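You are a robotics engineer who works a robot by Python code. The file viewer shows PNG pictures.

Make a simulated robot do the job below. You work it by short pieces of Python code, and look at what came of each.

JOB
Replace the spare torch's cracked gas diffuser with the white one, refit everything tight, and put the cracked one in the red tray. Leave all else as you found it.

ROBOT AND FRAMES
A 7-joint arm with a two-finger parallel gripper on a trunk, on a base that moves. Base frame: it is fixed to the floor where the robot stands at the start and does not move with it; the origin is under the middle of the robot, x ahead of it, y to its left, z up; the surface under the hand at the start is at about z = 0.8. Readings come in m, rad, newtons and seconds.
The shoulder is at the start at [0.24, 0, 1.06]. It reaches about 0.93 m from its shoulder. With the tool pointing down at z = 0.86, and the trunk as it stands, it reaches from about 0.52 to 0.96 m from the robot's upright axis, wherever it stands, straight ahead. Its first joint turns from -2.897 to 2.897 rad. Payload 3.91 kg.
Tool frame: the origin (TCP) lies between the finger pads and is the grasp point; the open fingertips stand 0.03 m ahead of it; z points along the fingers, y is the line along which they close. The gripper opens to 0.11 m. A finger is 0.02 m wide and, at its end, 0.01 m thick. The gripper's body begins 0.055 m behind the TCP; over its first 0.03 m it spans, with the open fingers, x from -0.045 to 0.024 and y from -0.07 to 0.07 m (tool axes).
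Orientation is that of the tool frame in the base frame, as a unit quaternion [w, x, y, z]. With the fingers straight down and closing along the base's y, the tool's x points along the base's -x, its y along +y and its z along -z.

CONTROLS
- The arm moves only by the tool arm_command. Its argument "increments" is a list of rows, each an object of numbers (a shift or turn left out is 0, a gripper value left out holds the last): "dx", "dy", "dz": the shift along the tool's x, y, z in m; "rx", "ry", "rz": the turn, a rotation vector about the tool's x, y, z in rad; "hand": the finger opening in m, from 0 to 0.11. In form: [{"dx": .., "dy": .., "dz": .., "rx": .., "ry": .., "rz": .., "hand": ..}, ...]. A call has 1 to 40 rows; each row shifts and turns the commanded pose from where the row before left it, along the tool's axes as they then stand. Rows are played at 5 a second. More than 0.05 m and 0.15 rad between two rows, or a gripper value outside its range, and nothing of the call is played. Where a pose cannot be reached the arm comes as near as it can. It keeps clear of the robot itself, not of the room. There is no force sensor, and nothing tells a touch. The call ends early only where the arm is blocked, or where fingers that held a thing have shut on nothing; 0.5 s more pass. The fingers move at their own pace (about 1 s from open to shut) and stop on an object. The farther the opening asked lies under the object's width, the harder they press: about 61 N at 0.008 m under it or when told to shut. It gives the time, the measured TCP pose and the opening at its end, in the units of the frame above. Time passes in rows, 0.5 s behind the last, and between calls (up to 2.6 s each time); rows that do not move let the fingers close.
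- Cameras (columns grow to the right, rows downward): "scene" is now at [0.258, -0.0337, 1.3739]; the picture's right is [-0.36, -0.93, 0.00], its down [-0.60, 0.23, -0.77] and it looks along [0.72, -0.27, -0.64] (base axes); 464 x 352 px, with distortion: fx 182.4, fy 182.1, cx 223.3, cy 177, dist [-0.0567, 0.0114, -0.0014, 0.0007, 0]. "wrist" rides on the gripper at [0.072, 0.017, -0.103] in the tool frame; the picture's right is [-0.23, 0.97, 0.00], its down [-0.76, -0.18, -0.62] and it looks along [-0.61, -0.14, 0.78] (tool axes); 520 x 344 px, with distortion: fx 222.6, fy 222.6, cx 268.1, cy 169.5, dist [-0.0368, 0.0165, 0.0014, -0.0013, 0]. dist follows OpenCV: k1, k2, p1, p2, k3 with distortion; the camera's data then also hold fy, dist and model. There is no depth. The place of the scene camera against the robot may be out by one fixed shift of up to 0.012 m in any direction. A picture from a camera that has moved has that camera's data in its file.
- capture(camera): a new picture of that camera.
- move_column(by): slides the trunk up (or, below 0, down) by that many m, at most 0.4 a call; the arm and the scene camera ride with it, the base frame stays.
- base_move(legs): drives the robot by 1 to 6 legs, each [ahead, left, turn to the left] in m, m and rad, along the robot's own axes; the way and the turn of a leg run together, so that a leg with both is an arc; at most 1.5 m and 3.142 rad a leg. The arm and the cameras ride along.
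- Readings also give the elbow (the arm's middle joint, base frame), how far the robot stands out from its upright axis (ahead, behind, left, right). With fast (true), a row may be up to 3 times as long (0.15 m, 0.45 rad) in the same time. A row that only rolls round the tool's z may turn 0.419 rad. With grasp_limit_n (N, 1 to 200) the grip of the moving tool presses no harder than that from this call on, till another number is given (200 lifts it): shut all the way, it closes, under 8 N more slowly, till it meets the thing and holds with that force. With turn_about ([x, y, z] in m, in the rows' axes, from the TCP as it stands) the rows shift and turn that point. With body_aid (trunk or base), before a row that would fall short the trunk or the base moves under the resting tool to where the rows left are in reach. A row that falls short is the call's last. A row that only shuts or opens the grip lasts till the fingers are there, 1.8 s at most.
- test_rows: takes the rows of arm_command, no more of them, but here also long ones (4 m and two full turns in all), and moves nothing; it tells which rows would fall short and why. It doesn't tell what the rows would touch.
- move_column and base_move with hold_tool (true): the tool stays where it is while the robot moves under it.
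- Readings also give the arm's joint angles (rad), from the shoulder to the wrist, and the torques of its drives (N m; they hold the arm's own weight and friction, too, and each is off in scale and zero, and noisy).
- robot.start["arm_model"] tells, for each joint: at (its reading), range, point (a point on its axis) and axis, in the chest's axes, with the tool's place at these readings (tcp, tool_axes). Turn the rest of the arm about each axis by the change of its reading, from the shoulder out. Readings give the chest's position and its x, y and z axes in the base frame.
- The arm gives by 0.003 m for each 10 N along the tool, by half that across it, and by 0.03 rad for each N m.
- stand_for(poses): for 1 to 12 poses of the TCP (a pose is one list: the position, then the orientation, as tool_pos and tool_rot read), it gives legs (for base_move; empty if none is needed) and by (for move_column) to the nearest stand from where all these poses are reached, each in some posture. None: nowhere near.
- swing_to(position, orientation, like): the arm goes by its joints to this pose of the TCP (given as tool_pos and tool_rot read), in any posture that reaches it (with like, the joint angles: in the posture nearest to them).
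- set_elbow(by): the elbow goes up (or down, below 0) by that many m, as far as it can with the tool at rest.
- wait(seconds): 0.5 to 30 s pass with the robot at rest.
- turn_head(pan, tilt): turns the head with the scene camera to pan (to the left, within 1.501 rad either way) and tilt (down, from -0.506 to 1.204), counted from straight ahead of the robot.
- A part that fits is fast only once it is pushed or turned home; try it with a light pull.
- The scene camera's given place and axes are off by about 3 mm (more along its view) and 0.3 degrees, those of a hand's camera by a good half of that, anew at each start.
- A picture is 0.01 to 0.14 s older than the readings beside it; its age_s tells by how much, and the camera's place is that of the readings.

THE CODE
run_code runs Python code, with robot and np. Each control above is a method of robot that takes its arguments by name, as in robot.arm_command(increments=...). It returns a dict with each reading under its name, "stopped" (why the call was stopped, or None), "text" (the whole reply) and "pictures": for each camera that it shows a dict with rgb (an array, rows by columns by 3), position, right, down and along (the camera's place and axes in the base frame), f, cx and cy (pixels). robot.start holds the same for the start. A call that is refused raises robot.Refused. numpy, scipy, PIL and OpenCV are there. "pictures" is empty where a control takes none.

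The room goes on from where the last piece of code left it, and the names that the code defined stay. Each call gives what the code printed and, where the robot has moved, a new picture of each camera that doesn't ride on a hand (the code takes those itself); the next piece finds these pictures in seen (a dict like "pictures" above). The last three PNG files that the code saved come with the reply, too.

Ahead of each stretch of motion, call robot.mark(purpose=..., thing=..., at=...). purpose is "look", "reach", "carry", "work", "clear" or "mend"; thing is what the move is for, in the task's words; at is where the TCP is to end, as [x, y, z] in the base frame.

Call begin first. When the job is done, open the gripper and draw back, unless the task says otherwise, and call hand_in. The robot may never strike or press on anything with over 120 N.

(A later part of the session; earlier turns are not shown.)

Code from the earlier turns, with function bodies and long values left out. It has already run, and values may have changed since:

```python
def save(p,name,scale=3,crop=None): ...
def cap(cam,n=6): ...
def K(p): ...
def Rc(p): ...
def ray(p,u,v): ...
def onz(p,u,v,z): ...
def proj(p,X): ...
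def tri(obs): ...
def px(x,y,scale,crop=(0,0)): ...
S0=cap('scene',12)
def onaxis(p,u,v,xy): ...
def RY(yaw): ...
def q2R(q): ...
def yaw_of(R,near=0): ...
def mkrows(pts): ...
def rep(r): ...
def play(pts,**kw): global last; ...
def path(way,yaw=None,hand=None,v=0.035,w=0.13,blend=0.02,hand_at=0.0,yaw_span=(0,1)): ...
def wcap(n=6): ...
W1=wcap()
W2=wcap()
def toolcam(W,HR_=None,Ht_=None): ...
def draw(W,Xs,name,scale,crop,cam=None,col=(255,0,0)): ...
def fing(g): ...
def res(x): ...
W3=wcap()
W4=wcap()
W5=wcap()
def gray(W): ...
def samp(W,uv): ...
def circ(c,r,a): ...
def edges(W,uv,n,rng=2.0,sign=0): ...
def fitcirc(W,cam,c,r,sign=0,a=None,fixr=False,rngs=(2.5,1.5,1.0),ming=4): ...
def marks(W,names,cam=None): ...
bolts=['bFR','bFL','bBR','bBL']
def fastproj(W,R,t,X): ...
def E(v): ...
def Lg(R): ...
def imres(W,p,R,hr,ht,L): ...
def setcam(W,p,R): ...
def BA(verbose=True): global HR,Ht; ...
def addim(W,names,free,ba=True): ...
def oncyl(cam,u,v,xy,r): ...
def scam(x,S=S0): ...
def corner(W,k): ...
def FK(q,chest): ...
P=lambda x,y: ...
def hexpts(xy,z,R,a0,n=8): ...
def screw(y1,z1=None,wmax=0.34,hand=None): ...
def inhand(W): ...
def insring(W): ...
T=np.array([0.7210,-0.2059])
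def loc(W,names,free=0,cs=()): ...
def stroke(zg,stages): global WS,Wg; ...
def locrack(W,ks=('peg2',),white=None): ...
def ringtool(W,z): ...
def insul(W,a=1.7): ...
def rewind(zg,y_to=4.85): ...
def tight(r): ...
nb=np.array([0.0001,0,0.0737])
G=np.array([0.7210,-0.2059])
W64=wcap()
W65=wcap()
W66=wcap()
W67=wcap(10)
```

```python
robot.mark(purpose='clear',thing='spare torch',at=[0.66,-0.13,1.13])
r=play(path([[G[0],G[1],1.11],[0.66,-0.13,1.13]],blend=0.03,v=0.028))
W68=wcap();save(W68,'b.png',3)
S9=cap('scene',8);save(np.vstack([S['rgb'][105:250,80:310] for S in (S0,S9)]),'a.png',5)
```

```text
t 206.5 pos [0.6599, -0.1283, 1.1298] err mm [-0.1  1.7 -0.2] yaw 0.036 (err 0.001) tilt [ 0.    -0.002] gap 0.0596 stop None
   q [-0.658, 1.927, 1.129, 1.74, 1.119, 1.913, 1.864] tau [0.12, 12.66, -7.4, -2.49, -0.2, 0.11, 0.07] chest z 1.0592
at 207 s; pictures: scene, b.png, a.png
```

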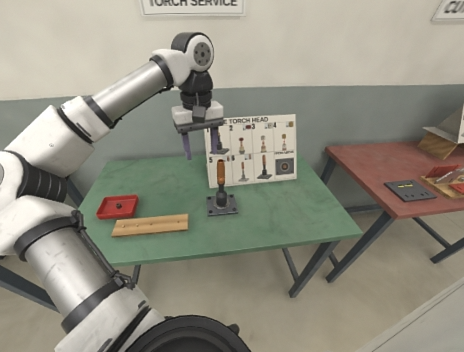

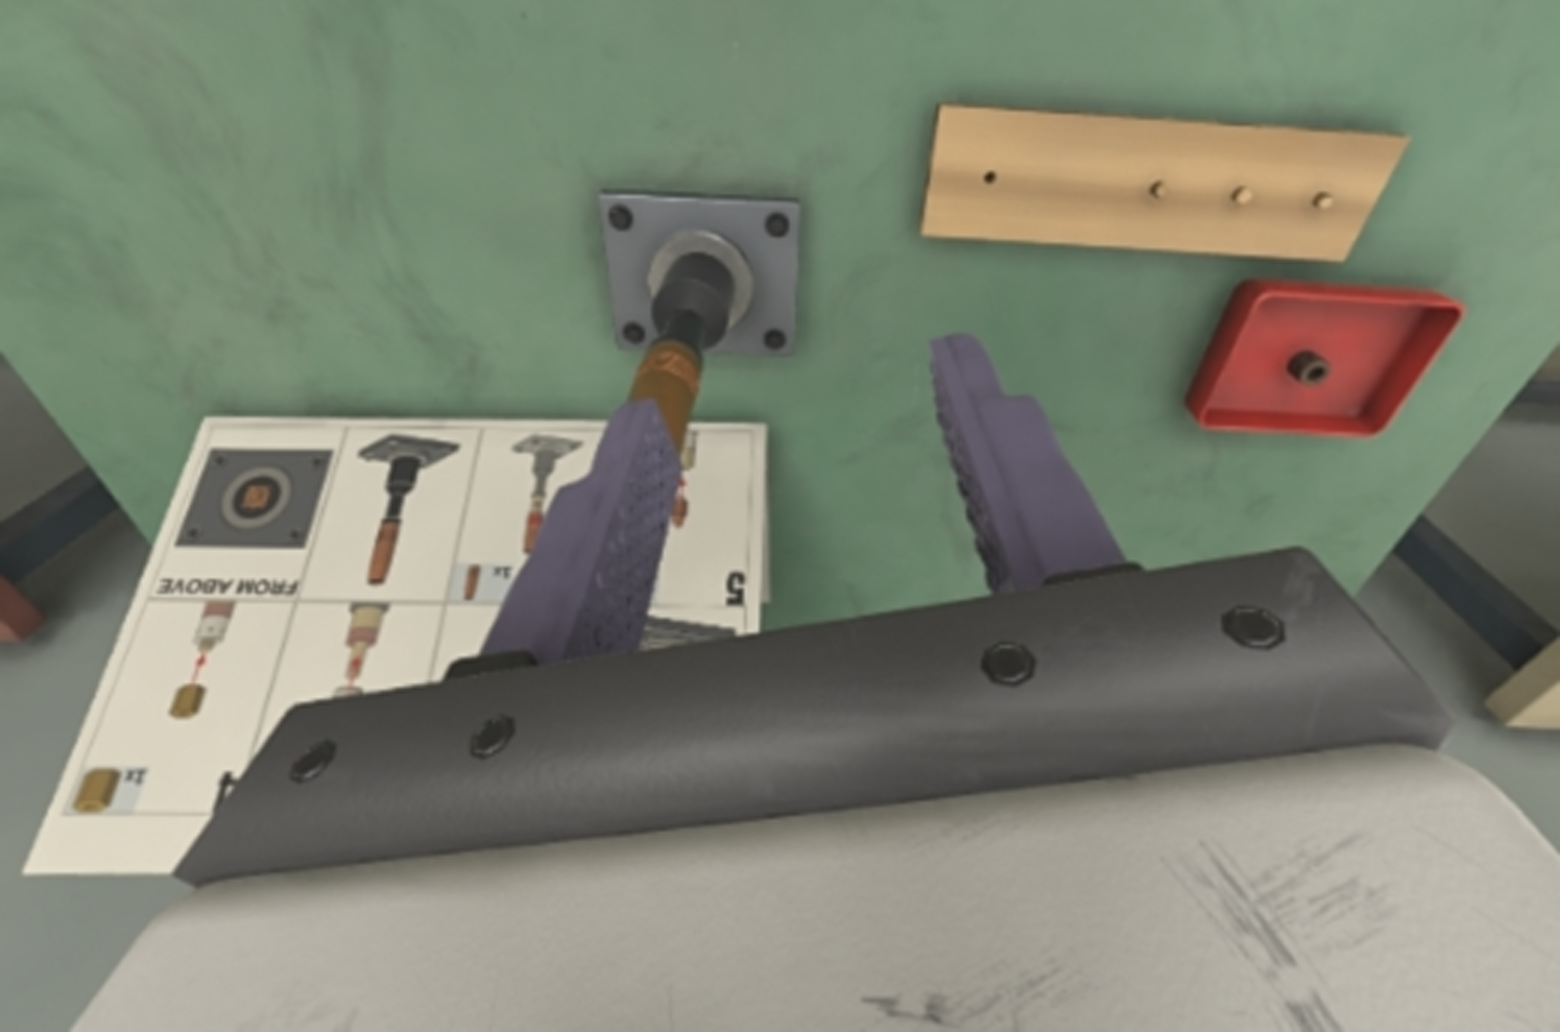

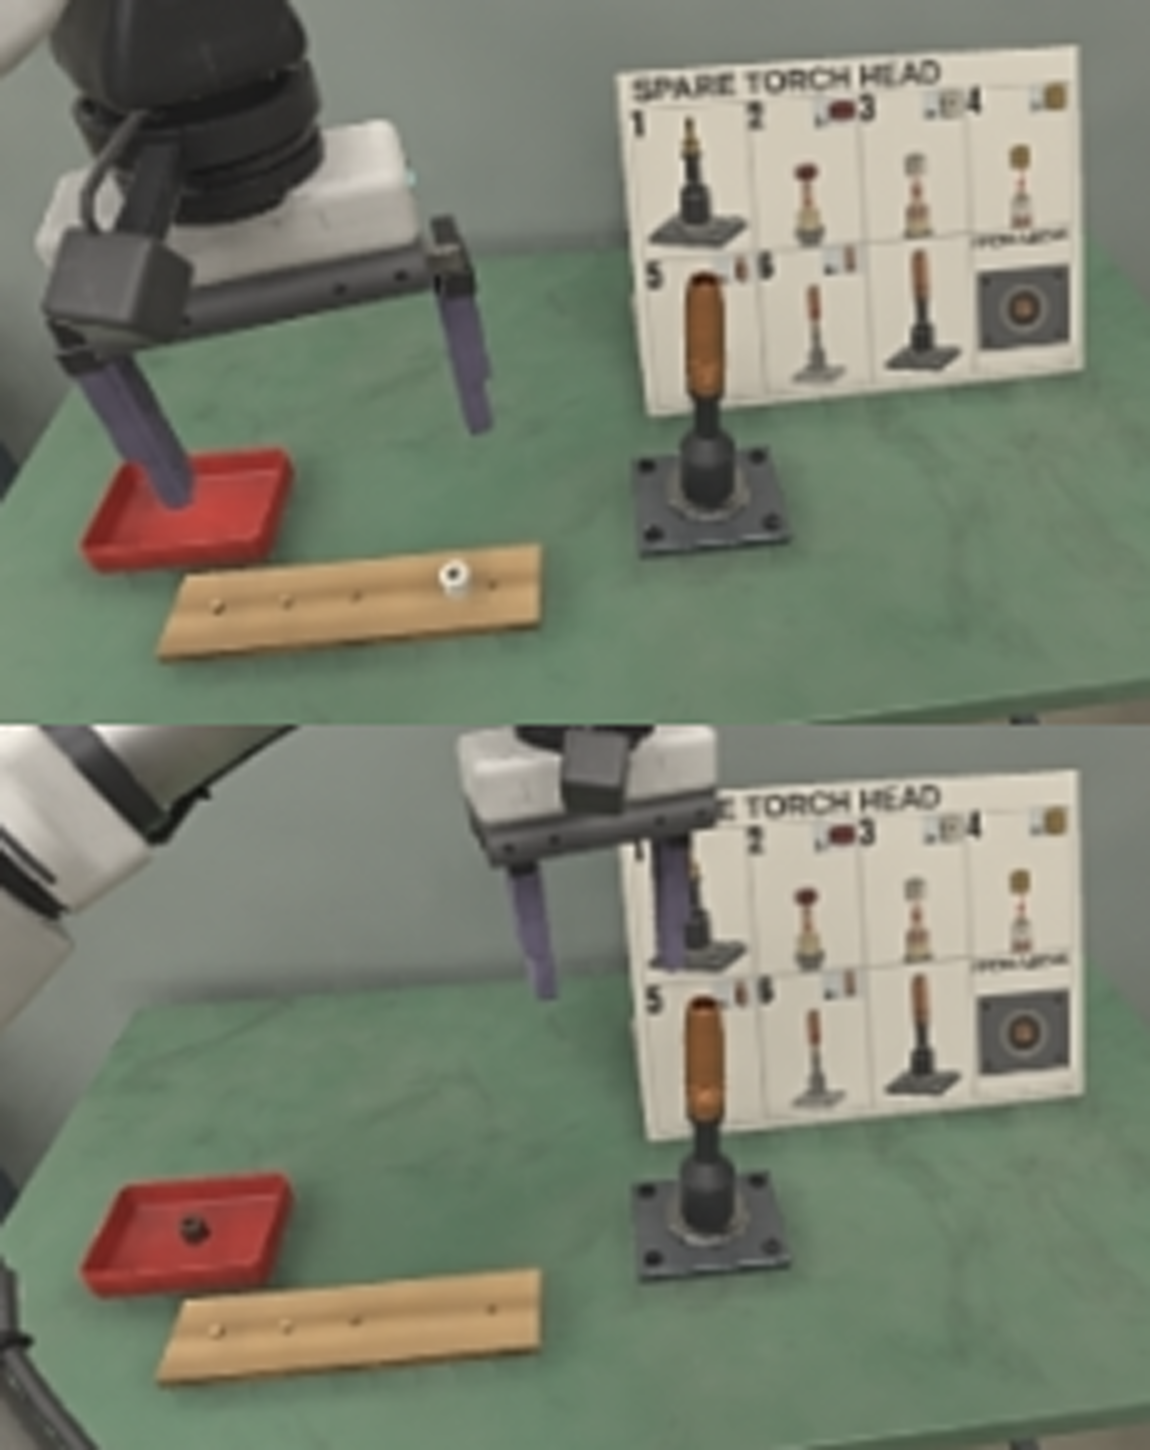

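Request:
hand_in()

```text
Handed in.
```

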